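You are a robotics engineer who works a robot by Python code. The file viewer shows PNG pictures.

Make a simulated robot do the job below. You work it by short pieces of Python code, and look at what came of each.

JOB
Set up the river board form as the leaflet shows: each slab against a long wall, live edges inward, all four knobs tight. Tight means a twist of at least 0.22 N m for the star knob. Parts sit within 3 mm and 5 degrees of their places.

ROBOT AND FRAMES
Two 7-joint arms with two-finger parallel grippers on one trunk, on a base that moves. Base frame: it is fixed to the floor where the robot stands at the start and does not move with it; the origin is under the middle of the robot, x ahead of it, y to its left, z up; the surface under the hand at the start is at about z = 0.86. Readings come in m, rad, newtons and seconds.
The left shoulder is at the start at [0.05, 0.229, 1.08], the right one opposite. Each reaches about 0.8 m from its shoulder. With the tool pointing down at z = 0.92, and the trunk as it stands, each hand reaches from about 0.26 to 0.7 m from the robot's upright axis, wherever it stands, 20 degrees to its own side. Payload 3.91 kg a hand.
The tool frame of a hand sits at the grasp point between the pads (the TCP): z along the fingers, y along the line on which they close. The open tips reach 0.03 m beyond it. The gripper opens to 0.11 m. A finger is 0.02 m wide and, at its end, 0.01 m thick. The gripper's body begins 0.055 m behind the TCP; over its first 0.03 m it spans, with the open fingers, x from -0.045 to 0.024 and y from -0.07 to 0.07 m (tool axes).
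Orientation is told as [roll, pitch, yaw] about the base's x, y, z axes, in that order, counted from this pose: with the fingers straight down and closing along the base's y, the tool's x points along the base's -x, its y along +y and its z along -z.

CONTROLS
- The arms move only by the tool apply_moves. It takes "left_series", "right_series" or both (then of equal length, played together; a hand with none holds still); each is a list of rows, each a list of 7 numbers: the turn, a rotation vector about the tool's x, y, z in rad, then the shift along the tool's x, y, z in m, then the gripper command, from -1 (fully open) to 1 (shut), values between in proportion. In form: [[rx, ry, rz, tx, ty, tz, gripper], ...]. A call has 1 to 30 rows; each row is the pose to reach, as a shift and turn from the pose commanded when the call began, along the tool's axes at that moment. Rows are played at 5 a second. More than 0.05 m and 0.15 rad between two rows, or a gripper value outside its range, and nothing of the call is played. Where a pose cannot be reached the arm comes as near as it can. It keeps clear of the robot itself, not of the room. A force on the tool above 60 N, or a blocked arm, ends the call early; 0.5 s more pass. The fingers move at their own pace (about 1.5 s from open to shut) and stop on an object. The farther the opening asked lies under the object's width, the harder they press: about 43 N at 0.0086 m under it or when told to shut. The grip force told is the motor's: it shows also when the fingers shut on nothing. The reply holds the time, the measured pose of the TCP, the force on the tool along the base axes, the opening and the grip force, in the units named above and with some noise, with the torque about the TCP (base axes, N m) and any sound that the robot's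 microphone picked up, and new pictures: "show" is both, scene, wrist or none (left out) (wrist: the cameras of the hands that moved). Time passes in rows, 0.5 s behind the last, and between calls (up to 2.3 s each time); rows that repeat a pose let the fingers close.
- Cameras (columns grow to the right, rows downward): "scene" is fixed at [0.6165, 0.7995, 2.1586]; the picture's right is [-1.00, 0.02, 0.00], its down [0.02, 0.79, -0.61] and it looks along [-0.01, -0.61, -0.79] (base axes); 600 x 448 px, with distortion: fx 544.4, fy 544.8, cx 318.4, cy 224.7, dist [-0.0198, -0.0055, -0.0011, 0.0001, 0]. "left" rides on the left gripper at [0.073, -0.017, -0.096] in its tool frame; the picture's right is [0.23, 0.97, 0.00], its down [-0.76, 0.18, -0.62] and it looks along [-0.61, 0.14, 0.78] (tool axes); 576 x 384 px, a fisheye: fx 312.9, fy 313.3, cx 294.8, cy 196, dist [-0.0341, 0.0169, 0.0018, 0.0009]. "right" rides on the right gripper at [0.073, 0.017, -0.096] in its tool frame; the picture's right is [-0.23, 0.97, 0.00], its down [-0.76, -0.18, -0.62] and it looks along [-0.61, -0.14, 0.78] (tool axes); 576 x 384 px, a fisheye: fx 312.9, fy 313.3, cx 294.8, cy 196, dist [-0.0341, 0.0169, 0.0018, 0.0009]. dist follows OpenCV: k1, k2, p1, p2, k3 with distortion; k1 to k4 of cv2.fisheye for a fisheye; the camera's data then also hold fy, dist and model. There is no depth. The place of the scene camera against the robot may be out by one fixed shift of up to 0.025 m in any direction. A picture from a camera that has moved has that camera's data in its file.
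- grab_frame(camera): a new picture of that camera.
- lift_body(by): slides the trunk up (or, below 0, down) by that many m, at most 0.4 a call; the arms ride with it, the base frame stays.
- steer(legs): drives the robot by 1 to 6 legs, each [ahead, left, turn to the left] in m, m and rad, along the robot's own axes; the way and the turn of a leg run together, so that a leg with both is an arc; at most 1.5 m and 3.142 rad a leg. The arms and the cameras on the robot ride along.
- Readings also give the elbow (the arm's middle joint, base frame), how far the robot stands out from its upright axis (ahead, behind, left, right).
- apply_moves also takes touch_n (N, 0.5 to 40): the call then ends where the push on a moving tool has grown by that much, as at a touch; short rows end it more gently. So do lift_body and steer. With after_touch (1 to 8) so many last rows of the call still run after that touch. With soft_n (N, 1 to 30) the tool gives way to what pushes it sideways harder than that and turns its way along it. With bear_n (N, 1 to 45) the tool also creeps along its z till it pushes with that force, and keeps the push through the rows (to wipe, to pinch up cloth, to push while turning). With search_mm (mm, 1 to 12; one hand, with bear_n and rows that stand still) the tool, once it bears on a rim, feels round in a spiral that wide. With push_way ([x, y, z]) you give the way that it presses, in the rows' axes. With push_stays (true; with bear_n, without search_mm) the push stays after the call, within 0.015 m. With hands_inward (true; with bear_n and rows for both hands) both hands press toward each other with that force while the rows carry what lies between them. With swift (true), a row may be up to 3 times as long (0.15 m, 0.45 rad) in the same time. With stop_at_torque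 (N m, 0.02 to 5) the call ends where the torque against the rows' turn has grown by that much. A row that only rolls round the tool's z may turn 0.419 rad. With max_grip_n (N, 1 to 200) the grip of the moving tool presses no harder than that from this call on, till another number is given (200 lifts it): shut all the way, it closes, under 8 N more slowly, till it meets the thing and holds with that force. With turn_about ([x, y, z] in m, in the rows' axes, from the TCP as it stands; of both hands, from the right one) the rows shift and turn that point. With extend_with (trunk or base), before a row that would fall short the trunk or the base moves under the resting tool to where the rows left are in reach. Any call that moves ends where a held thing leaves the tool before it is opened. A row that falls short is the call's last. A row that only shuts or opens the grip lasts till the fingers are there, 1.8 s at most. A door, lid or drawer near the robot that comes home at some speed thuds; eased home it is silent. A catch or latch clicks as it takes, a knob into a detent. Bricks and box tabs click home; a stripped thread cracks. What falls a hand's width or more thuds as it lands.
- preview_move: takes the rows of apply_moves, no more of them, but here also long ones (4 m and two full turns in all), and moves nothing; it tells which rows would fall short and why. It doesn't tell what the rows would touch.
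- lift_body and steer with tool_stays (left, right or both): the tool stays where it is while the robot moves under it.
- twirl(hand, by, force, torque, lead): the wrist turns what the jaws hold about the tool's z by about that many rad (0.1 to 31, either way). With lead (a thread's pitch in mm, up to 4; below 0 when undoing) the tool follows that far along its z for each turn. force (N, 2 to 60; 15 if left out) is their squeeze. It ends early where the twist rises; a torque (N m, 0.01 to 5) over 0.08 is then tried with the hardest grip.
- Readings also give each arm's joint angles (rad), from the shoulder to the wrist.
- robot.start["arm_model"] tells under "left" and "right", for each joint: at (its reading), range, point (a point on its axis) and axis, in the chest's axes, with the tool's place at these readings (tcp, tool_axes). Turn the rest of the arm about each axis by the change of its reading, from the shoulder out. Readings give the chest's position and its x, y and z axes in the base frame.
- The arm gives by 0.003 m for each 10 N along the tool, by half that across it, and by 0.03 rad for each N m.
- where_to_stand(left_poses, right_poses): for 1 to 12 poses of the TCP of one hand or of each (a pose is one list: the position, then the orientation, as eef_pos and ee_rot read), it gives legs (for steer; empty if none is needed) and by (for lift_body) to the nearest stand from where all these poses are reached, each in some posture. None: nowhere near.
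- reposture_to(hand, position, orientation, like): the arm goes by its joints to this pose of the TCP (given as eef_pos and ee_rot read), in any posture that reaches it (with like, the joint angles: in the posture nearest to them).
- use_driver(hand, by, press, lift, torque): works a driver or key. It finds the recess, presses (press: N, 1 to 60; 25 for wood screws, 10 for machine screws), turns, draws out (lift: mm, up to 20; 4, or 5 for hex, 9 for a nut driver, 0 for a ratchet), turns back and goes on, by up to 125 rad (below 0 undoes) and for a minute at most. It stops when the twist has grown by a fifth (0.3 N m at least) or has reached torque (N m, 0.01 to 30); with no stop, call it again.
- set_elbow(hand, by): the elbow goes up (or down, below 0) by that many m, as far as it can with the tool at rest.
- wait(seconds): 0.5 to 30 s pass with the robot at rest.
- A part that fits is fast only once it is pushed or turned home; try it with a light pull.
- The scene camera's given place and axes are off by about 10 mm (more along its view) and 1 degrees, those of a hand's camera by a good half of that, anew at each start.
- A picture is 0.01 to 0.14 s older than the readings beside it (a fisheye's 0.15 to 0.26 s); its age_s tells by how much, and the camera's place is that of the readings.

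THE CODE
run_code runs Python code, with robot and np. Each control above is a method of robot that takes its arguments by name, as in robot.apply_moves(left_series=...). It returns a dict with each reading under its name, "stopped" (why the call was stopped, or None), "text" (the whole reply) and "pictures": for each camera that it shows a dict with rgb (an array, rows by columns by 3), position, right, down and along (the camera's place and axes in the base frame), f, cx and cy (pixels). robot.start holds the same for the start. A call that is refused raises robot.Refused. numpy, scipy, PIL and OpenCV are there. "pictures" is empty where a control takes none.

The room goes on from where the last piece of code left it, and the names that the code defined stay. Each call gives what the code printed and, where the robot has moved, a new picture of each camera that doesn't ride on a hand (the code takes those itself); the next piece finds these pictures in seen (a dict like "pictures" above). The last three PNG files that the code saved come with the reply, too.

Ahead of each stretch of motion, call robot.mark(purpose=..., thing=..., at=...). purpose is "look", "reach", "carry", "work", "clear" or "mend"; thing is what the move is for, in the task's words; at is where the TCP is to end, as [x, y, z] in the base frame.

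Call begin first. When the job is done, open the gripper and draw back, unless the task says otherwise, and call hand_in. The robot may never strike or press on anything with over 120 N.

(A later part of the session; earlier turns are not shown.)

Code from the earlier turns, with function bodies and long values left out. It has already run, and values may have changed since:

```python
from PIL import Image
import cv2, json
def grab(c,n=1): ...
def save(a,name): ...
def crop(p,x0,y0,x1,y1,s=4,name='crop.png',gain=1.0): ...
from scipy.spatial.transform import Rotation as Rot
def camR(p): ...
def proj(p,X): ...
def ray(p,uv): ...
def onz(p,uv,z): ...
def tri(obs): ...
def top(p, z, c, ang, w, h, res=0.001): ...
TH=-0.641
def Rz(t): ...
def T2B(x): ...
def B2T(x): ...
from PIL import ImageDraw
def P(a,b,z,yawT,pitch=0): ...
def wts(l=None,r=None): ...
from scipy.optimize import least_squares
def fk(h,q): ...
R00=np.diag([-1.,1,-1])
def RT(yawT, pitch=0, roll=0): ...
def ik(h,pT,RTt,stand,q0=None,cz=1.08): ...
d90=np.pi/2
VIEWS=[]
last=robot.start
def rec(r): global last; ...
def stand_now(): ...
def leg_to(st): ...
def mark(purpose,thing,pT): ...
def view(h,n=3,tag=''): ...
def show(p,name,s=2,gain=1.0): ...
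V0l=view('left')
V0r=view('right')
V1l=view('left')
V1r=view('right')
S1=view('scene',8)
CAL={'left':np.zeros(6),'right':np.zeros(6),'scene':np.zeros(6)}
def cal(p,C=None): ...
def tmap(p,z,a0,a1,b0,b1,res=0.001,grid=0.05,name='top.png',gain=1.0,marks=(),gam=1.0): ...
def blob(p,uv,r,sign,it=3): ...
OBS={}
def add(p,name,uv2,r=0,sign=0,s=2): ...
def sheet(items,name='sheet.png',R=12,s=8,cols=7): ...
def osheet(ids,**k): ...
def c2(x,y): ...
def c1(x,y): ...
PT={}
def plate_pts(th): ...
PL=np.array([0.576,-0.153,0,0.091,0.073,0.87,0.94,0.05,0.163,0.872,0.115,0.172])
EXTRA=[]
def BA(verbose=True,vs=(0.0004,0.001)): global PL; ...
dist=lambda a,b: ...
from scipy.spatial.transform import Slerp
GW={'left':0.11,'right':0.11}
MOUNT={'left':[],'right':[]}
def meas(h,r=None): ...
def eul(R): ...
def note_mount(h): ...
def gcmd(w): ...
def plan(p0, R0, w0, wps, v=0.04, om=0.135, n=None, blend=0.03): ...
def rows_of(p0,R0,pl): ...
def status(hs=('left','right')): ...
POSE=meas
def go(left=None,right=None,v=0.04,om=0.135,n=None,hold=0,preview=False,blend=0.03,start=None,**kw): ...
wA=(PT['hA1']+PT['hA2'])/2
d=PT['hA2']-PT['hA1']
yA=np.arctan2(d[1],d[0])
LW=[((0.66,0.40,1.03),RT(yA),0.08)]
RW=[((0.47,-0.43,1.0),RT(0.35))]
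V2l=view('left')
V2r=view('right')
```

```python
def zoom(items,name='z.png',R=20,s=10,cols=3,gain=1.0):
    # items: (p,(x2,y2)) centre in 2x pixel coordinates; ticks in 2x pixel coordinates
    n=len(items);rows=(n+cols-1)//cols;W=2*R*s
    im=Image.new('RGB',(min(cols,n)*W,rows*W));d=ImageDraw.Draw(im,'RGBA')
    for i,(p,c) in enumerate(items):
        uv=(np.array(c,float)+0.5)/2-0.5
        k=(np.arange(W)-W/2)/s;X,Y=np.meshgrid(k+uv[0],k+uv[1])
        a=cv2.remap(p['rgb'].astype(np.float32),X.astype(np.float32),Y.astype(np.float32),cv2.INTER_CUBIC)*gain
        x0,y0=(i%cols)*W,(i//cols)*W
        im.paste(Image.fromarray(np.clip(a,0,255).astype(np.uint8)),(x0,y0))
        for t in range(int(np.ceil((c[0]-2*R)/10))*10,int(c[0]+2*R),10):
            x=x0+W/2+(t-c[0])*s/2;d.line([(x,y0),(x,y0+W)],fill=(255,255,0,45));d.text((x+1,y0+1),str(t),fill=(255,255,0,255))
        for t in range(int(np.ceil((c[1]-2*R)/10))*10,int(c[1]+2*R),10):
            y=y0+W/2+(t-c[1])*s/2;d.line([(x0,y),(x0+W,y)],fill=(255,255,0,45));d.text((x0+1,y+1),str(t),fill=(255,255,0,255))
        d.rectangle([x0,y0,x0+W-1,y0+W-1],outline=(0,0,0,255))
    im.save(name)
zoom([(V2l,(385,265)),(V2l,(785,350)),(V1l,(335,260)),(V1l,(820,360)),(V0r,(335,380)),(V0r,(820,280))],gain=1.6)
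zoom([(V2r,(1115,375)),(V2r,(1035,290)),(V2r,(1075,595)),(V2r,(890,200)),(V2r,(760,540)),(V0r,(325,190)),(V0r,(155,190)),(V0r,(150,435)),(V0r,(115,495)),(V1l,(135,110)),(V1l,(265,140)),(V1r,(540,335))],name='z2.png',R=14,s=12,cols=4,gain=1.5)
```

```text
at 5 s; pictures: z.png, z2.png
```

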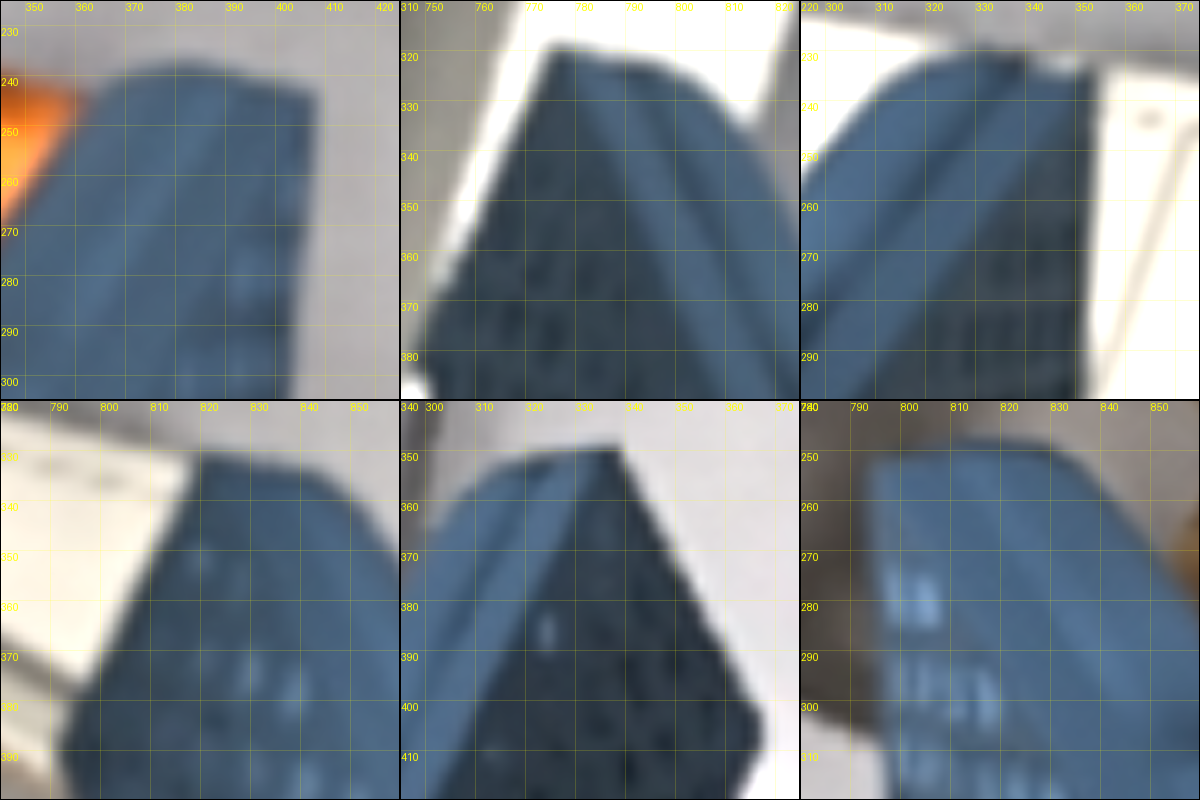

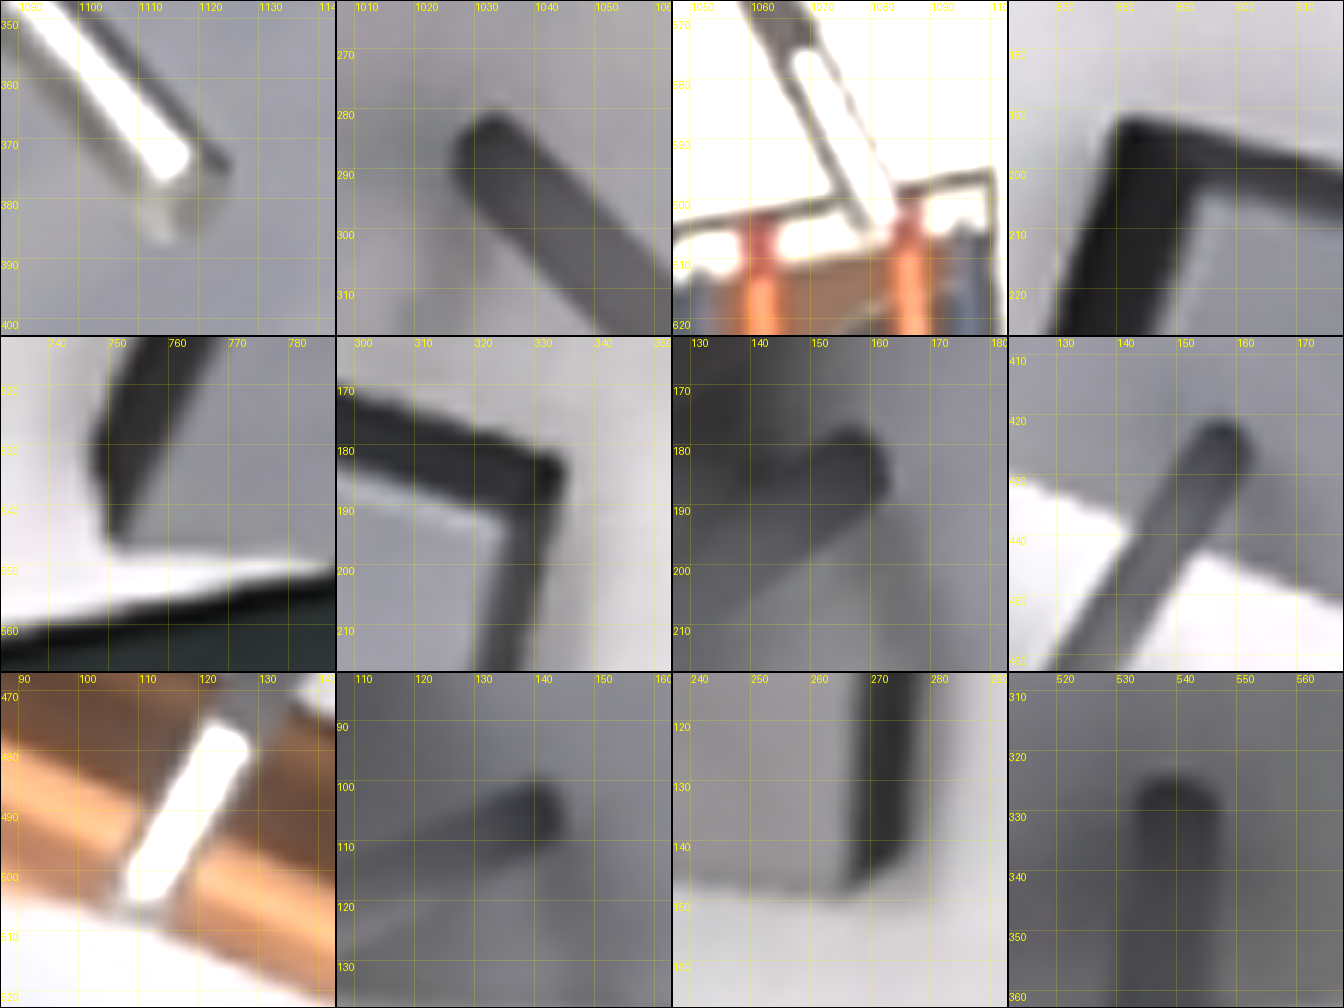

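```python
def mount(h):
    m=np.mean(MOUNT[h],0);t=m[:3].copy()
    nom=np.array([0.073,-0.017 if h=='left' else 0.017,-0.096]);t=np.clip(t,nom-0.0005,nom+0.0005)
    return t,Rot.from_rotvec(m[3:]).as_matrix()   # camera place and axes (columns) in the tool frame
def vpose(p):
    t,Rm=mount(p['hand']);Rc=(camR(p)@Rz(TH)).T;R=Rc@Rm.T
    return B2T(p['position'])-R@t,R
def cpose(h):
    p=robot.grab_frame(camera=h)['pictures'][h];p['hand']=h;return vpose(p)
POSE=cpose
def toolcam(h,C=None):
    c=(CAL if C is None else C)[h];t,Rm=mount(h);R=Rm.T
    q=dict(V0l if h=='left' else V0r);q['position']=t+R.T@c[:3];R=Rot.from_rotvec(c[3:]).as_matrix()@R
    q['right'],q['down'],q['along']=R;return q
u2=lambda x,y:(np.array([x,y],float)+0.5)/2-0.5
FOBS=[('left',1,-1,0.0799,u2(408.5,242.5)),('left',1,1,0.0799,u2(774.5,318)),('left',1,-1,0.1099,u2(355.5,233.5)),('left',1,1,0.1099,u2(820,330.5)),('left',-1,1,0.1099,u2(791.5,390)),('left',-1,1,0.0799,u2(750,381)),
      ('right',1,-1,0.11,u2(339,349)),('right',-1,-1,0.11,u2(368.5,407)),('right',1,1,0.11,u2(793,251.5))]
for h,sx,sy,w,uv in FOBS: print(h,sx,sy,(proj(toolcam(h),[sx*0.01,sy*w/2,0.03])-uv).round(1),(proj(toolcam(h,{h:np.zeros(6)}),[sx*0.01,sy*w/2,0.03])-uv).round(1))
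PT['fin']=np.array([0.01,0,0.03])
add(V2r,'tRN',(1117.5,380));add(V2r,'bRN',(1033,288.5));add(V2r,'cRN',(893,203.5));add(V2r,'cRF',(752,548));add(V2r,'sRF',(796,482),6,1);add(V2r,'tRF',(1081.5,604))
add(V0r,'cLN',(326,192.5));add(V0r,'bLN',(156,184.5));add(V0r,'bLF',(157,427));add(V0r,'tLF',(110,505.5));add(V1l,'bLF',(138.5,106));add(V1l,'cLF',(266,149));add(V1r,'bRF',(540,330.5))
add(V2l,'hA1',(585,210),9,-1);add(V2l,'hA2',(530,470),6,-1);add(V2l,'hB1',(852,109),9,-1);add(V2l,'bar2N',(391,413),7,-1);add(V2l,'bar2F',(116,365),5.5,-1)
import inspect
def fin_res(p,C,pl):
    f=p['fin'];r=[(f-np.array([0.01,0,0.03]))/np.array([0.001,0.0007,0.001])]
    tc={h:toolcam(h,C) for h in('left','right')}
    for h,sx,sy,w,uv in FOBS: r.append((proj(tc[h],[sx*f[0],sy*(w/2+f[1]),f[2]])-uv)/(0.5 if sx>0 else 1.0))
    return np.concatenate(r)
FREE=['fin']
def BA(verbose=True,vs=(0.0003,0.0007)):
    global PL
    pn=plate_pts(PL).keys()
    names=sorted({n for (i,n) in OBS if n not in pn})+FREE
    for n in names:
        if n not in PT:
            i=[i for (i,m) in OBS if m==n][0];PT[n]=onz(cal(VIEWS[i]),OBS[(i,n)],0.89)
    ids=sorted({i for (i,n) in OBS});hv=[i for i in ids if VIEWS[i]['hand']!='scene']
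    x0=np.r_[CAL['left'],CAL['right'],CAL['scene'],PL,np.concatenate([PT[n] for n in names]),np.zeros(6*len(hv))]
    byv={i:[n for (j,n) in OBS if j==i] for i in ids};uvs={i:np.array([OBS[(i,n)] for n in byv[i]]) for i in ids}
    sg={i:np.array([(0.6 if n[0] in 'bc' and n[:3]!='bar' else 0.35 if n[0] in 'ts' else 0.25) for n in byv[i]])[:,None] for i in ids}
    P0={n:PT[n].copy() for n in names}
    def un(x):
        C=dict(left=x[:6],right=x[6:12],scene=x[12:18]);pts=plate_pts(x[18:30])
        for k,n in enumerate(names): pts[n]=x[30+3*k:33+3*k]
        return C,pts,x[30+3*len(names):].reshape(-1,6)
    def f(x,det=False):
        C,pts,dv=un(x);res=[];D={}
        for i in ids:
            v=VIEWS[i];c=C[v['hand']]
            if i in hv: c=c+dv[hv.index(i)]
            e=proj(cal(v,{v['hand']:c}),np.array([pts[n] for n in byv[i]]))-uvs[i];D[i]=e
            res.append((e/sg[i]).ravel())
        if det: return D
        for h in('left','right'): res+= [C[h][:3]/0.004,C[h][3:]/0.007]
        res+=[C['scene'][:3]/0.02,C['scene'][3:]/0.015,(dv[:,:3]/vs[0]).ravel(),(dv[:,3:]/vs[1]).ravel()]
        res+=[(pts[n]-P0[n])/0.3 for n in names]
        for ex in EXTRA: res.append(np.atleast_1d(ex(pts,C,x[18:30])))
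        return np.concatenate(res)
    s=least_squares(f,x0,loss='soft_l1',f_scale=2.0,x_scale=0.001,max_nfev=25)
    C,pts,dv=un(s.x)
    for h in C: CAL[h]=C[h].copy()
    PL=s.x[18:30].copy();PT.update({n:pts[n].copy() for n in pts})
    sd=np.sqrt(np.diag(np.linalg.inv(s.jac.T@s.jac)))
    for k,i in enumerate(hv): VIEWS[i]['dv']=dv[k]
    print('cost',round(s.cost,1),'nobs',len(OBS))
    for k,h in enumerate(('left','right','scene')): print(h,CAL[h],'sd',sd[6*k:6*k+6])
    print('PL',PL,'\n sd',sd[18:30])
    for k,n in enumerate(names):
        if verbose is True or (verbose and n in verbose): print(n,PT[n],sd[30+3*k:33+3*k])
    D=f(s.x,True)
    print('bad',[(i,n,D[i][k].round(1)) for i in ids for k,n in enumerate(byv[i]) if np.abs(D[i][k]).max()>0.9])
    print('dv max',np.abs(dv).max(0))
EXTRA.append(fin_res)
BA()
print(fin_res(PT,CAL,PL).round(1))
```

```text
left 1 -1 [-0. -2.] [ 8.  -2.3]
left 1 1 [-14.5  -6.7] [-7.6 -5.5]
left 1 -1 [-4.3 -2. ] [ 3.3 -2.7]
left 1 1 [-10.   -6.3] [-3.7 -5. ]
left -1 1 [-10.5  -4.7] [-4.7 -3.7]
left -1 1 [-16.   -5.4] [-9.6 -4.5]
right 1 -1 [12.5  1.3] [ 13.3 -13.5]
right -1 -1 [13.3  1.7] [ 13.9 -11.4]
right 1 1 [6.7 3.1] [ 12.6 -11.4]
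cost 699.7 nobs 64
left [-0.001   0.0016 -0.0156 -0.0115 -0.0045 -0.0028] sd [0.0004 0.0008 0.0014 0.0028 0.0019 0.0012]
right [ 0.0047 -0.0048 -0.022   0.0053 -0.0156 -0.0056] sd [0.0005 0.0008 0.0015 0.0024 0.0023 0.0012]
scene [ 0.019  -0.0126  0.0014  0.0147  0.0044 -0.0079] sd [0.0046 0.0061 0.003  0.0037 0.0029 0.0019]
PL [ 0.5509 -0.1421 -0.013   0.0882  0.0708  0.8927  0.9658  0.0506  0.1566  0.8922  0.1089  0.164 ] 
 sd [0.0008 0.0006 0.0016 0.0002 0.0002 0.0017 0.0016 0.0002 0.0004 0.0017 0.0004 0.0005]
bar1L [0.4688 0.7742 0.9013] [0.0012 0.0009 0.0017]
bar1R [0.4673 0.5976 0.9013] [0.0008 0.0008 0.0017]
bar2F [0.9105 0.5331 0.9014] [0.0008 0.0011 0.0017]
bar2N [0.734  0.5323 0.9014] [0.0006 0.0009 0.0017]
hA1 [0.6581 0.4064 0.9105] [0.0004 0.0006 0.0016]
hA2 [0.6589 0.5481 0.9107] [0.0005 0.0008 0.0016]
hB1 [0.5679 0.3401 0.9103] [0.0005 0.0005 0.0016]
hB2 [0.5548 0.4814 0.9106] [0.0006 0.0007 0.0016]
k1 [0.4804 0.161  0.8985] [0.0009 0.0006 0.0018]
k2 [0.899  0.6836 0.8985] [0.0015 0.0015 0.0018]
k3 [0.9158 0.7523 0.8985] [0.0016 0.0015 0.0018]
fin [0.0111 0.0087 0.0308] [0.0002 0.0004 0.0011]
bad [(1, 'sLN', array([-1.1,  0.4])), (1, 'bLN', array([1.2, 0.2])), (1, 'bLF', array([ 0.6, -1.2])), (1, 'cLN', array([-1.7,  2.9])), (2, 'bLF', array([ 1.4, -0.1])), (3, 'sRF', array([1.9, 0.6])), (3, 'sLF', array([ 0.3, -1.2])), (3, 'cLF', array([ 0.3, -0.9])), (3, 'cRN', array([-1.4, -0.2])), (4, 'cLF', array([-0.1, -0.9])), (7, 'bRN', array([-0.5, -1.1])), (7, 'cRN', array([ 2. , -0.1])), (7, 'cRF', array([-1.5, -0.2])), (7, 'sRF', array([-1.1, -0.1])), (7, 'tRF', array([-76. ,  11.1]))]
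dv max [0.004  0.0016 0.0003 0.0011 0.0048 0.0018]
[ 1.1 12.5  0.8  0.5  0.7 -0.4 -0.1 -2.1  1.   1.1 -0.8 -0.5  0.6 -2.4  0.4  1.1 -1.4  1.3 -0.8  0.7  0.8]
at 5 s; pictures: none, as the robot has not moved
```

```python
del OBS[(7,'tRF')];add(V2r,'tLF',(1081.5,604))
for h,V in(('left',V2l),('right',V2r)):
    n=grab(h,3);print(h,n['position']-V['position'],n['along']-V['along'],n['age_s'],V['age_s'],np.abs(n['rgb']-V['rgb']).mean())
    if h=='left': nl=n
zoom([(V2l,(385,265)),(V2l,(785,350)),(V2l,(585,210)),(nl,(385,265)),(nl,(785,350)),(nl,(585,210))],gain=1.3)
```

```text
left [0. 0. 0.] [0. 0. 0.] 0.208 0.208 0.5972594
right [0. 0. 0.] [0. 0. 0.] 0.222 0.222 7.1003013
at 5 s; pictures: z.png
```

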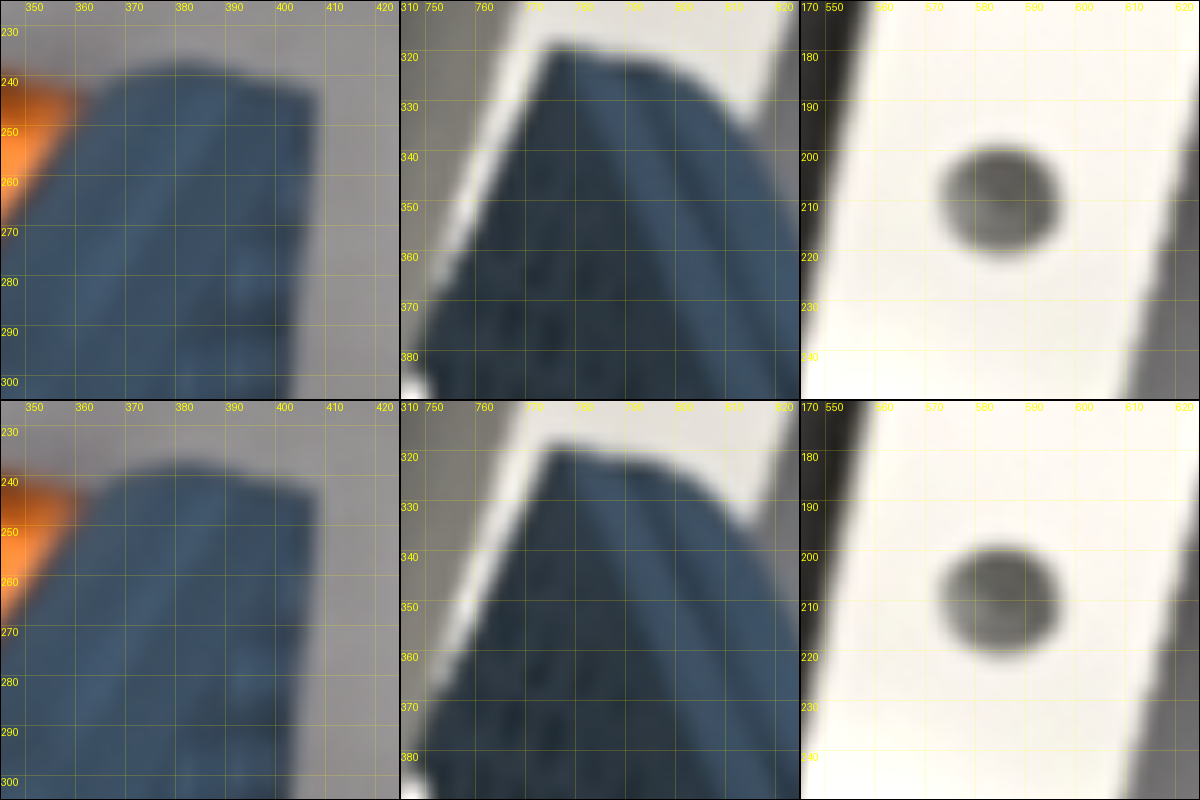

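```python
r=rec(robot.wait(seconds=0.5));note_mount('left');note_mount('right');status()
V3l=view('left');V3r=view('right')
for a,b in((V2l,V3l),(V2r,V3r)): print(b['position']-a['position'],b['along']-a['along'])
def redo(old,new):
    for (i,n),uv in list(OBS.items()):
        if i==old['id']:
            del OBS[(i,n)];OBS[(new['id'],n)]=uv
def track(old,new,uv,R=8):
    g0=cv2.cvtColor(old['rgb'],cv2.COLOR_RGB2GRAY);g1=cv2.cvtColor(new['rgb'],cv2.COLOR_RGB2GRAY)
    g1=g1*g0.mean()/g1.mean()
    p1,st,er=cv2.calcOpticalFlowPyrLK(np.clip(g0,0,255).astype(np.uint8),np.clip(g1,0,255).astype(np.uint8),np.float32([uv]),None,winSize=(2*R+1,2*R+1),maxLevel=1)
    return p1[0].astype(float)
for o,nw in((V2l,V3l),(V2r,V3r)):
    for (i,n),uv in list(OBS.items()):
        if i==o['id']:
            u=track(o,nw,uv);print(n,(u-uv).round(2));del OBS[(i,n)];OBS[(nw['id'],n)]=u
zoom([(V3l,(395,265)),(V3l,(775,350))],gain=1.6)
show(V3r,'r.png')
```

```text
left p [0.6589 0.4015 1.0281] rpy [0.004 0.    1.546] w 0.0799 gf 0.0 F [ 1.  -0.5  0.4] T [-0.04  0.01 -0.02] q [ 2.07  1.07 -1.87  1.3  -1.38  1.78 -1.39] el [0.37 0.44 1.15]
right p [ 0.468  -0.4293  1.0015] rpy [-0.002  0.001  0.343] w 0.11 gf 0.1 F [-0.3  0.4 -0.4] T [ 0.04  0.02 -0.05] q [ 1.7   1.59 -1.28  2.22 -1.31  1.9  -2.82] el [ 0.24 -0.59  1.09]
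t 5.6 stopped None {'left_mean force': [0.04, 0.22, 0.26], 'right_mean force': [-0.35, 0.06, -0.25]}
[-0.0003 -0.0002  0.0003] [ 0.0013 -0.0006  0.    ]
[0.0001 0.0001 0.0002] [ 0.     -0.0004  0.0002]
hA1 [0.18 0.13]
hA2 [ 0.5  -0.11]
hB1 [-0.15 -0.06]
bar2N [0.41 0.08]
bar2F [0.67 0.41]
tRN [ 0.04 -0.17]
bRN [-0.01 -0.19]
cRN [-0.17 -0.21]
cRF [-0.07  0.01]
sRF [-0.02 -0.18]
tLF [0.14 0.12]
at 6 s; pictures: scene, z.png, r.png
```

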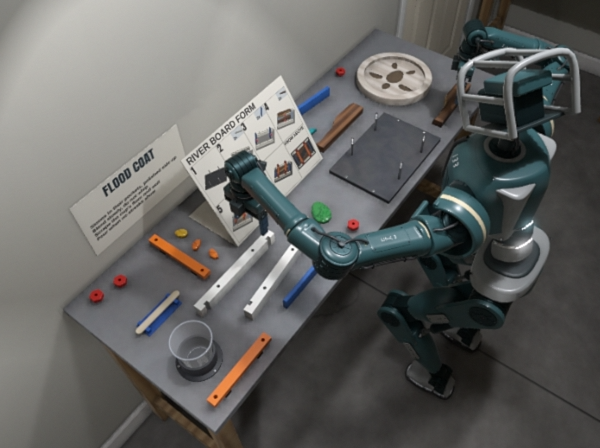

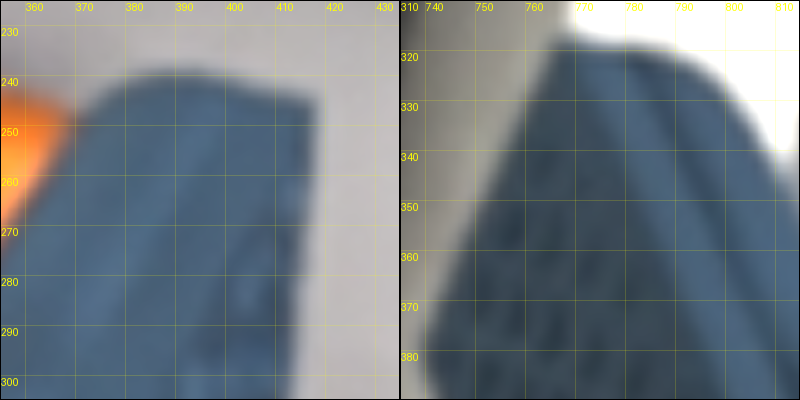

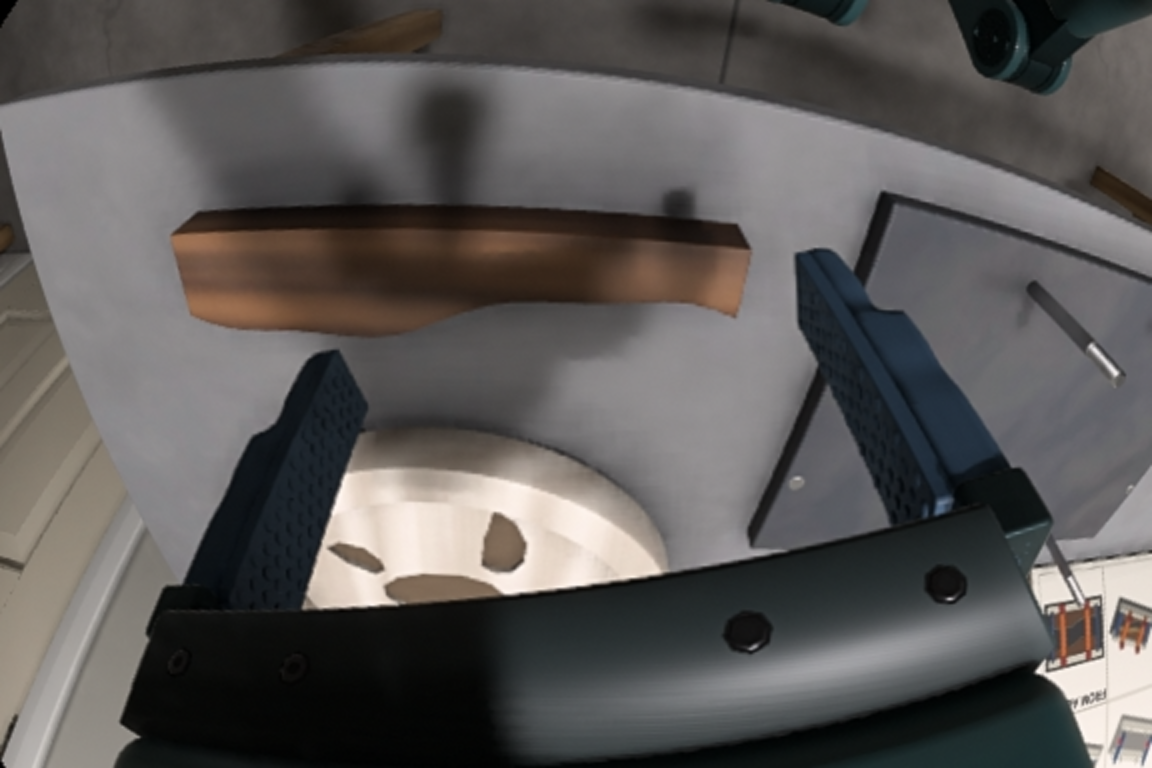

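```python
FOBS[0]=('left',1,-1,0.0799,u2(418.5,244));FOBS[1]=('left',1,1,0.0799,u2(765.5,316.5));FOBS[5]=('left',-1,1,0.0799,u2(739,379))
V1l['loose']=V1r['loose']=8.0
import re
def BA(verbose=True,vs=(0.0003,0.0007)):
    global PL
    pn=plate_pts(PL).keys()
    names=sorted({n for (i,n) in OBS if n not in pn})+FREE
    for n in names:
        if n not in PT:
            i=[i for (i,m) in OBS if m==n][0];PT[n]=onz(cal(VIEWS[i]),OBS[(i,n)],0.89)
    ids=sorted({i for (i,n) in OBS});hv=[i for i in ids if VIEWS[i]['hand']!='scene']
    lo=np.array([VIEWS[i].get('loose',1.0) for i in hv])[:,None]
    x0=np.r_[CAL['left'],CAL['right'],CAL['scene'],PL,np.concatenate([PT[n] for n in names]),np.zeros(6*len(hv))]
    byv={i:[n for (j,n) in OBS if j==i] for i in ids};uvs={i:np.array([OBS[(i,n)] for n in byv[i]]) for i in ids}
    sg={i:np.array([(0.6 if n[0] in 'bc' and n[:3]!='bar' else 0.35 if n[0] in 'ts' else 0.25) for n in byv[i]])[:,None] for i in ids}
    P0={n:PT[n].copy() for n in names}
    def un(x):
        C=dict(left=x[:6],right=x[6:12],scene=x[12:18]);pts=plate_pts(x[18:30])
        for k,n in enumerate(names): pts[n]=x[30+3*k:33+3*k]
        return C,pts,x[30+3*len(names):].reshape(-1,6)
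    cache={}
    def f(x,det=False):
        C,pts,dv=un(x);res=[];D={}
        for i in ids:
            v=VIEWS[i];c=C[v['hand']]
            if i in hv: c=c+dv[hv.index(i)]
            X=np.array([pts[n] for n in byv[i]]);key=(i,c.tobytes(),X.tobytes())
            if key not in cache: cache[key]=proj(cal(v,{v['hand']:c}),X)-uvs[i]
            e=cache[key];D[i]=e
            res.append((e/sg[i]).ravel())
        if det: return D
        for h in('left','right'): res+= [C[h][:3]/0.004,C[h][3:]/0.007]
        res+=[C['scene'][:3]/0.02,C['scene'][3:]/0.015,(dv[:,:3]/vs[0]/lo).ravel(),(dv[:,3:]/vs[1]/lo).ravel()]
        res+=[(pts[n]-P0[n])/0.3 for n in names]
        for ex in EXTRA: res.append(np.atleast_1d(ex(pts,C,x[18:30])))
        return np.concatenate(res)
    s=least_squares(f,x0,loss='soft_l1',f_scale=2.0,x_scale=0.001,max_nfev=25)
    C,pts,dv=un(s.x)
    for h in C: CAL[h]=C[h].copy()
    PL=s.x[18:30].copy();PT.update({n:pts[n].copy() for n in pts})
    sd=np.sqrt(np.diag(np.linalg.inv(s.jac.T@s.jac)))
    for k,i in enumerate(hv): VIEWS[i]['dv']=dv[k]
    print('cost',round(s.cost,1),'nobs',len(OBS))
    for k,h in enumerate(('left','right','scene')): print(h,CAL[h],'sd',sd[6*k:6*k+6])
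    print('PL',PL,'\n sd',sd[18:30])
    for k,n in enumerate(names):
        if verbose is True or (verbose and n in verbose): print(n,PT[n],sd[30+3*k:33+3*k])
    D=f(s.x,True)
    print('bad',[(i,n,D[i][k].round(1)) for i in ids for k,n in enumerate(byv[i]) if np.abs(D[i][k]).max()>0.9])
    print('dv big',{i:dv[k] for k,i in enumerate(hv) if np.abs(dv[k]).max()>0.0012})
BA()
print(fin_res(PT,CAL,PL).round(1))
```

```text
cost 60.6 nobs 64
left [-0.0004 -0.0005  0.002  -0.01   -0.0016 -0.0004] sd [0.0003 0.0007 0.0014 0.0028 0.0017 0.0013]
right [ 0.0043 -0.0057 -0.002   0.0021 -0.0172 -0.0055] sd [0.0004 0.0007 0.0013 0.0021 0.002  0.0011]
scene [0.0162 0.0034 0.0254 0.0118 0.0076 0.0006] sd [0.0044 0.0056 0.0028 0.0034 0.0027 0.0018]
PL [ 0.5604 -0.1354  0.0004  0.0877  0.07    0.8752  0.9489  0.0499  0.1571  0.875   0.1087  0.1645] 
 sd [0.0008 0.0006 0.0015 0.0002 0.0002 0.0015 0.0014 0.0002 0.0003 0.0015 0.0004 0.0004]
bar1L [0.4673 0.7769 0.8902] [0.0011 0.0008 0.0015]
bar1R [0.4685 0.6015 0.8902] [0.0008 0.0007 0.0015]
bar2F [0.9065 0.5415 0.8902] [0.0008 0.0009 0.0015]
bar2N [0.7312 0.5395 0.8902] [0.0005 0.0008 0.0015]
hA1 [0.6569 0.4144 0.8997] [0.0004 0.0006 0.0014]
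hA2 [0.6569 0.5544 0.8997] [0.0005 0.0008 0.0014]
hB1 [0.5688 0.3486 0.8997] [0.0005 0.0006 0.0014]
hB2 [0.5544 0.4879 0.8997] [0.0005 0.0007 0.0014]
k1 [0.4886 0.1661 0.8821] [0.0008 0.0005 0.0016]
k2 [0.8964 0.6892 0.8821] [0.0014 0.0013 0.0016]
k3 [0.9123 0.7575 0.8821] [0.0015 0.0014 0.0016]
fin [0.0097 0.0011 0.0298] [0.0002 0.0004 0.001 ]
bad [(1, 'bLN', array([ 1. , -0.1])), (1, 'bLF', array([ 1.3, -1.2])), (1, 'cLN', array([-0.8,  1.4])), (2, 'bLF', array([ 1.2, -0.1])), (9, 'bRN', array([-0.9, -0.7])), (9, 'cRN', array([0.4, 0.9]))]
dv big {2: array([ 0.011 , -0.0037, -0.0031, -0.0024, -0.0116,  0.0111]), 3: array([ 0.0082, -0.0028, -0.0017, -0.002 , -0.0144,  0.0164])}
[-0.3  1.5 -0.2 -0.   0.5  0.6 -0.3  0.1  1.  -0.4 -0.9 -1.1  0.1 -0.5  0.3 -0.7 -1.1  0.3 -0.7  0.5  0.9]
at 6 s; pictures: none, as the robot has not moved
```

```python
V1l['loose']=V1r['loose']=40.0
BA(['hA1','hA2','hB1','hB2','fin'])
def plan(p0,R0,w0,wps,v=0.04,om=0.135,n=None,blend=0.03):
    Ps=[np.array(p0,float)];Rs=[R0];Ws=[w0]
    for w in wps:
        Ps.append(np.array(w[0],float));Rs.append(Rs[-1] if len(w)<2 or w[1] is None else w[1]);Ws.append(Ws[-1] if len(w)<3 or w[2] is None else w[2])
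    seg=[max(np.linalg.norm(Ps[i+1]-Ps[i])/(wps[i][3] if len(wps[i])>3 else v),np.linalg.norm(Rot.from_matrix(Rs[i].T@Rs[i+1]).as_rotvec())/om,1e-3) for i in range(len(wps))]
    S=np.r_[0,np.cumsum(seg)];L=S[-1];Ps=np.array(Ps);sl=Slerp(S,Rot.from_matrix(np.array(Rs)))
    N=max(int(np.ceil(L+2.0)),2) if n is None else n
    ra=min(2.0,N/2);tt=np.linspace(0,N,N*50+1);vel=np.clip(np.minimum(tt,N-tt)/ra,0,1)+1e-6
    s=np.r_[0,np.cumsum((vel[1:]+vel[:-1])/2)];s=(s/s[-1]*L)[50::50]
    out=[]
    for si in s:
        hw=min(blend/v,si,L-si);ss=np.linspace(si-hw,si+hw,9)
        p=np.array([np.interp(ss,S,Ps[:,k]).mean() for k in range(3)])
        out.append((p,sl(np.clip(si,0,L)).as_matrix(),float(Ws[min(int(np.searchsorted(S,si)),len(Ws)-1)])))
    return out
def status(hs=('left','right')):
    for h in hs:
        p,R=cpose(h);print(h,'p',p.round(4),'rpy',eul(R).round(4),'w',last[h+'_gripper_width'],'gf',last[h+'_gripper_force'],'F',B2T(last[h+'_force']).round(1),'T',B2T(last[h+'_ft_torque']).round(2),'q',np.round(last[h+'_joint angles'],2),'el',B2T(last[h+'_elbow']).round(2))
    print('t',last['t'],'stopped',last['stopped'],{k:v for k,v in last.items() if k not in robot.start and 'allow' not in k})
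wA=(PT['hA1']+PT['hA2'])/2;d=PT['hA2']-PT['hA1'];yA=np.arctan2(d[1],d[0]);uA=d/np.linalg.norm(d)
gA=wA-0.013*uA;gA[2]=wA[2]+0.003
mark('reach','long wall',gA)
go(left=[(gA+[0,0,0.065],RT(yA),0.055),(gA,None,None,0.025)],hold=1)
V4l=view('left');show(V4l,'l.png');print(gA,yA)
```

```text
cost 38.3 nobs 64
left [-0.0004 -0.0005  0.0033 -0.0108 -0.0016 -0.0002] sd [0.0003 0.0008 0.0013 0.0031 0.0017 0.0013]
right [ 0.0042 -0.0056 -0.0009  0.0014 -0.0174 -0.0058] sd [0.0004 0.0007 0.0013 0.0022 0.0021 0.0011]
scene [0.0162 0.0045 0.027  0.0115 0.0079 0.0015] sd [0.0045 0.0056 0.0028 0.0034 0.0028 0.0018]
PL [ 0.5611 -0.135   0.0015  0.0876  0.0698  0.8741  0.9479  0.0499  0.1571  0.8739  0.1088  0.1645] 
 sd [0.0008 0.0006 0.0015 0.0002 0.0002 0.0015 0.0014 0.0002 0.0003 0.0015 0.0004 0.0004]
hA1 [0.6568 0.415  0.8989] [0.0004 0.0006 0.0014]
hA2 [0.6567 0.5547 0.8989] [0.0005 0.0008 0.0014]
hB1 [0.5688 0.3492 0.8989] [0.0005 0.0006 0.0014]
hB2 [0.5543 0.4881 0.8989] [0.0005 0.0008 0.0014]
fin [0.0096 0.0006 0.0296] [0.0002 0.0004 0.001 ]
bad [(1, 'bLN', array([ 0.9, -0. ])), (1, 'bLF', array([ 1.3, -1.2])), (1, 'cLN', array([-0.7,  1.3])), (2, 'bLF', array([ 1.2, -0.2])), (3, 'cRN', array([-1. , -0.6])), (9, 'bRN', array([-1. , -0.7])), (9, 'cRN', array([0.3, 1. ]))]
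dv big {2: array([ 0.0129, -0.005 , -0.004 ,  0.002 , -0.0094,  0.0135]), 3: array([ 0.009 , -0.0036, -0.0019,  0.0006, -0.0141,  0.0184])}
left p [0.6564 0.4727 0.9014] rpy [-0.0012  0.0032  1.5759] w 0.055 gf 0.1 F [-0.5  0.5  0.8] T [-0.01 -0.01 -0.01] q [ 1.82  1.17 -1.91  1.21 -1.44  1.5  -1.55] el [0.36 0.46 1.11]
t 7.5 stopped None {}
[0.6568 0.4718 0.9019] 1.5712693506517166
at 7 s; pictures: scene, l.png
```

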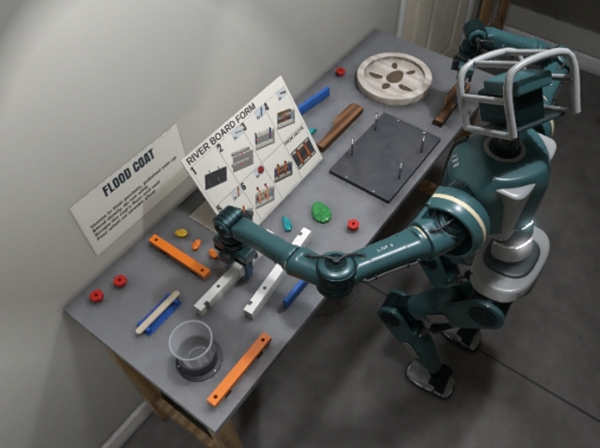

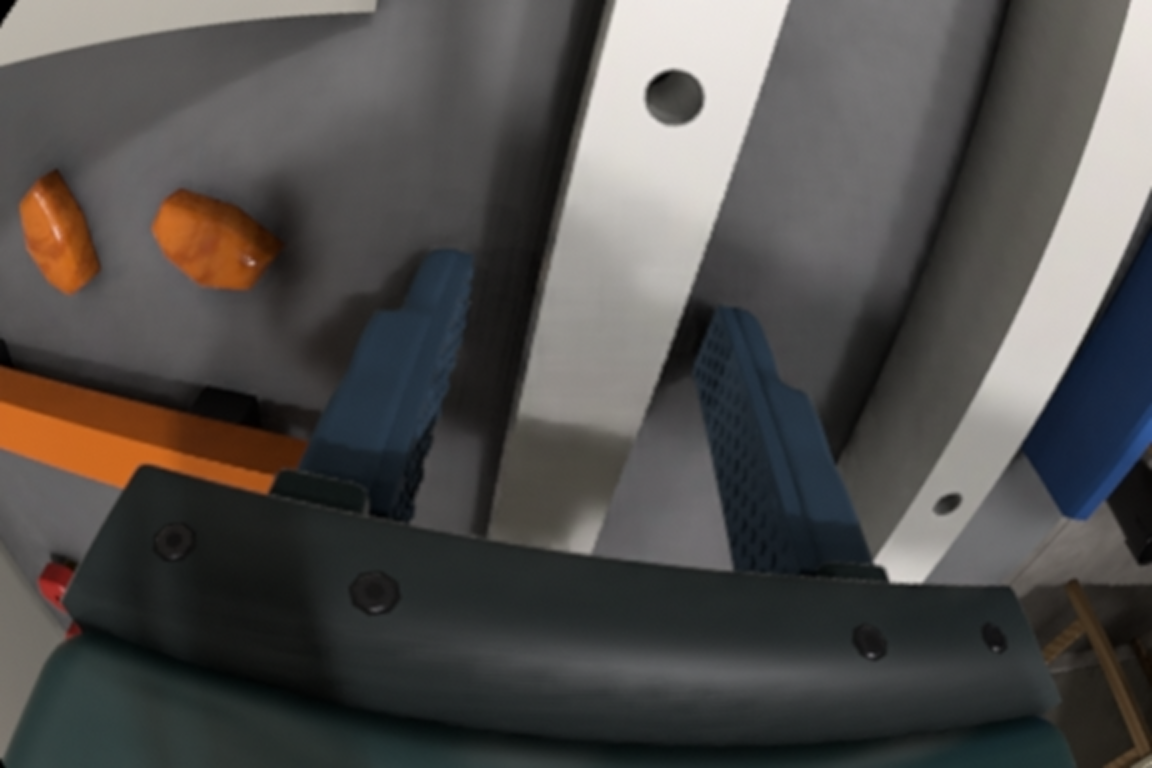

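```python
def circ(c,X,r0,sign=-1,ch=None,nrm=(0,0,1),span=0.5):
    # fit a circle's edge in the plane through X (camera c given in the same frame)
    g=(c['rgb'].max(2) if ch is None else ch).astype(np.float32);X=np.array(X,float);r=r0
    an=np.linspace(0,2*np.pi,72,endpoint=False);D=np.stack([np.cos(an),np.sin(an),0*an],-1)
    for it in range(4):
        rs=np.linspace(r*(1-span),r*(1+span),61)
        uv=proj(c,X+D[:,None,:]*rs[None,:,None]).astype(np.float32)
        a=cv2.remap(g,uv[...,0],uv[...,1],cv2.INTER_CUBIC);gr=np.gradient(cv2.GaussianBlur(a,(7,1),1.5),axis=1)*(-sign)
        k=gr.argmax(1);re=np.array([np.average(rs[max(i-6,0):i+7],weights=np.clip(gr[j,max(i-6,0):i+7]-0.5*gr[j,i],1e-6,None)) for j,i in enumerate(k)])
        Q=X+D*re[:,None]
        s=least_squares(lambda x:np.hypot(Q[:,0]-x[0],Q[:,1]-x[1])-x[2],[X[0],X[1],r],loss='soft_l1',f_scale=0.0001)
        X[:2]=s.x[:2];r=s.x[2]
    return X,r,np.std(s.fun)
def addc(p,name,uv2,r0,z=None):
    c=cal(p);X=onz(c,u2(*uv2),PT[name][2] if z is None else z);X,r,e=circ(c,X,r0)
    OBS[(p['id'],name)]=proj(c,X);print(name,X,'r',round(r,5),'e',round(e,5),'was',PT.get(name))
addc(V4l,'hA1',(675,97),0.0045);addc(V4l,'hB2',(947,504),0.0045)
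addc(V3l,'hA1',(585,210),0.0045);addc(V3l,'hA2',(531,470),0.0045);addc(V3l,'hB1',(852,109),0.0045)
zoom([(V4l,(460,270)),(V4l,(720,335))],gain=1.8)
BA(['hA1','hA2','hB1','hB2','fin'])
def grip(h,w,rows=1,**kw):
    r=rec(robot.apply_moves(**{h+'_series':[[0,0,0,0,0,0,gcmd(w)]]*rows},**kw));GW[h]=w;note_mount(h);status([h]);return r
grip('left',0.0)
V5l=view('left');show(V5l,'l.png')
```

```text
hA1 [0.6565 0.416  0.8989] r 0.00455 e 3e-05 was [0.6568 0.415  0.8989]
hB2 [0.554  0.4888 0.8989] r 0.00429 e 0.0002 was [0.5543 0.4881 0.8989]
hA1 [0.6569 0.4153 0.8989] r 0.00436 e 0.00017 was [0.6568 0.415  0.8989]
hA2 [0.657  0.5551 0.8989] r 0.00414 e 0.00039 was [0.6567 0.5547 0.8989]
hB1 [0.5687 0.3494 0.8989] r 0.00432 e 0.00022 was [0.5688 0.3492 0.8989]
cost 39.4 nobs 66
left [-0.0005 -0.0011  0.0029 -0.0082 -0.002  -0.0005] sd [0.0003 0.0007 0.0013 0.0023 0.0014 0.0012]
right [ 0.0042 -0.0056 -0.0011  0.0013 -0.0176 -0.0057] sd [0.0004 0.0007 0.0013 0.0021 0.002  0.0011]
scene [0.015  0.0045 0.0266 0.0115 0.0072 0.0013] sd [0.0043 0.0055 0.0027 0.0034 0.0027 0.0018]
PL [ 0.5609 -0.135   0.0014  0.0876  0.0699  0.8743  0.9481  0.0499  0.1571  0.8741  0.1088  0.1646] 
 sd [0.0007 0.0006 0.0015 0.0002 0.0002 0.0015 0.0014 0.0002 0.0003 0.0015 0.0004 0.0004]
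hA1 [0.6568 0.4153 0.8991] [0.0003 0.0006 0.0013]
hA2 [0.6568 0.5551 0.8992] [0.0004 0.0007 0.0013]
hB1 [0.5687 0.3493 0.8991] [0.0004 0.0006 0.0013]
hB2 [0.5542 0.4883 0.8991] [0.0005 0.0006 0.0013]
fin [0.0096 0.0007 0.0297] [0.0002 0.0004 0.001 ]
bad [(1, 'bLN', array([ 0.9, -0. ])), (1, 'bLF', array([ 1.3, -1.1])), (1, 'cLN', array([-0.7,  1.3])), (2, 'bLF', array([ 1.2, -0.3])), (3, 'cRN', array([-1. , -0.6])), (9, 'bRN', array([-1. , -0.6])), (9, 'cRN', array([0.3, 1. ]))]
dv big {2: array([ 0.013 , -0.0046, -0.004 ,  0.0004, -0.0091,  0.0134]), 3: array([ 0.009 , -0.0037, -0.0019,  0.0008, -0.0141,  0.0181])}
left p [0.6565 0.4725 0.9015] rpy [-0.0012  0.0034  1.5754] w 0.0246 gf 42.8 F [-0.1 -0.1 -0.5] T [0.04 0.03 0.  ] q [ 1.82  1.17 -1.91  1.21 -1.44  1.51 -1.55] el [0.36 0.46 1.11]
t 8.4 stopped None {'left_mean force': [-0.11, 0.0, -0.14], 'right_mean force': [0.11, -0.12, -0.07]}
at 8 s; pictures: scene, z.png, l.png
```

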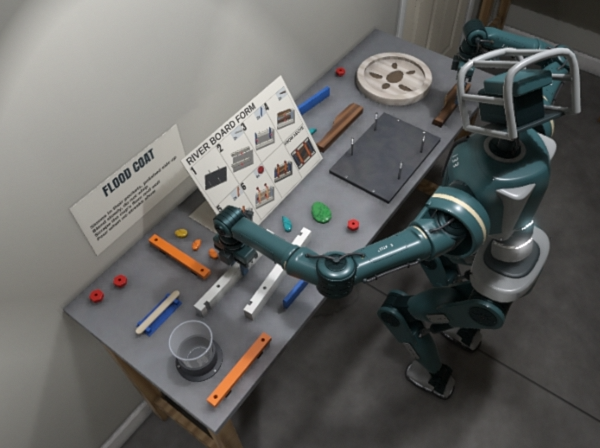

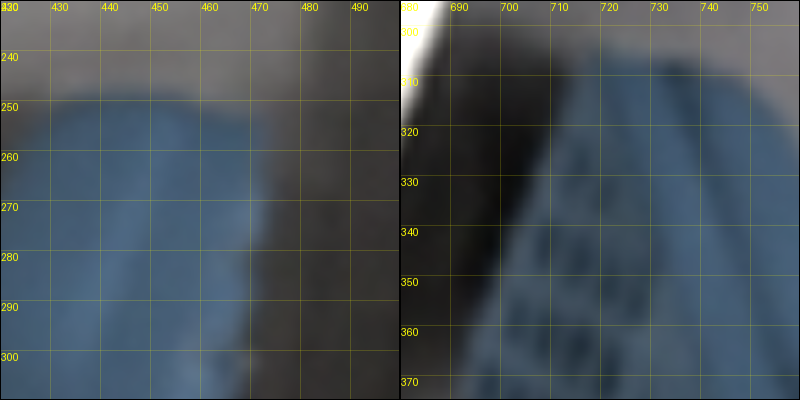

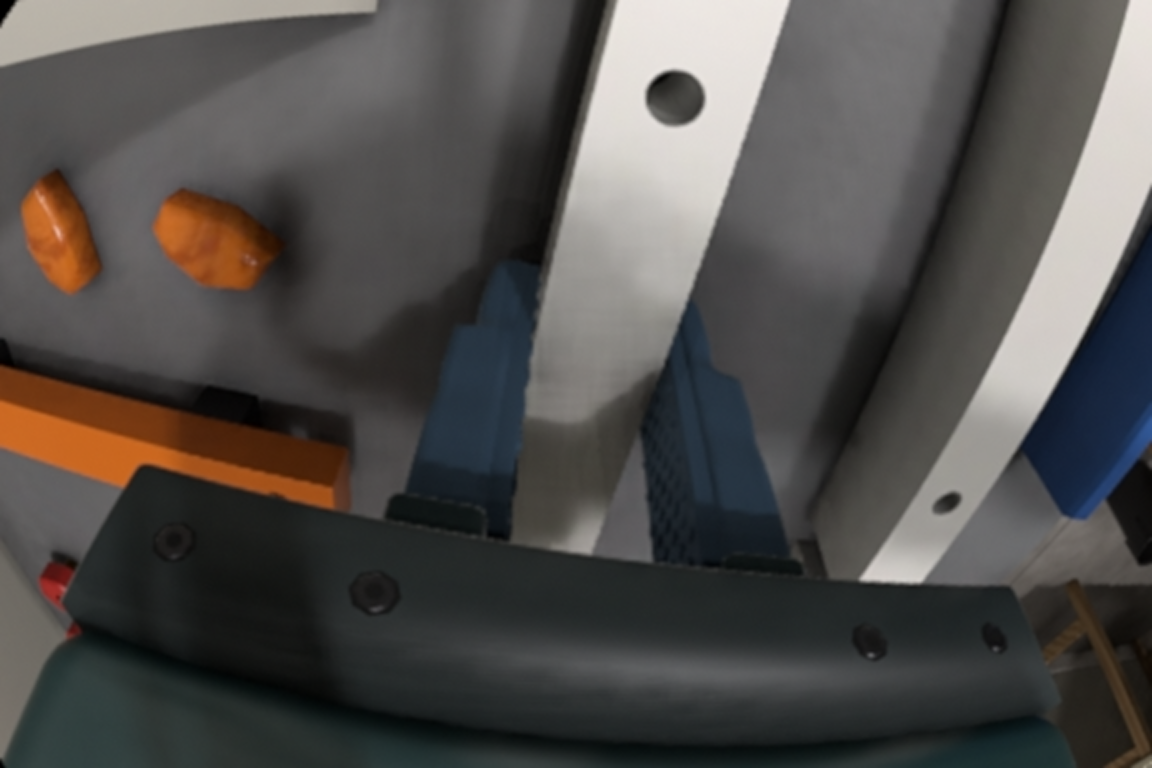

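```python
def inhand(p,X):
    t,R=vpose(p);return R.T@(np.array(X)-t)
hT=inhand(V4l,PT['hA1']);print('hole in tool',hT,inhand(V4l,PT['hA2']))
tgt=PT['tRF']+[0,hT[0]*-0+abs(hT[0]),0];tgt[2]=1.0
mark('carry','long wall',[tgt[0],tgt[1],0.912])
p,R=cpose('left')
W=[(p+[0,0,0.05],None,None,0.025),((0.635,0.40,1.0),RT(d90)),((0.615,tgt[1],1.0),None)]
go(left=W,preview=True)
go(left=W,hold=1)
V6l=view('left');V6r=view('right');show(V6l,'l.png');show(V6r,'r.png')
```

```text
hole in tool [ 0.0573 -0.0001  0.0024] [-0.0825 -0.0008  0.0019]
20 every row is in reach
left p [ 0.614  -0.1493  0.9988] rpy [-0.0008  0.0008  1.5705] w 0.0246 gf 43.2 F [-0.3 -0.4 -2.8] T [-0.06  0.   -0.04] q [ 1.95 -0.1  -1.72  1.21 -1.16  1.54 -0.3 ] el [0.5  0.13 1.19]
t 12.8 stopped None {}
at 13 s; pictures: scene, l.png, r.png
```

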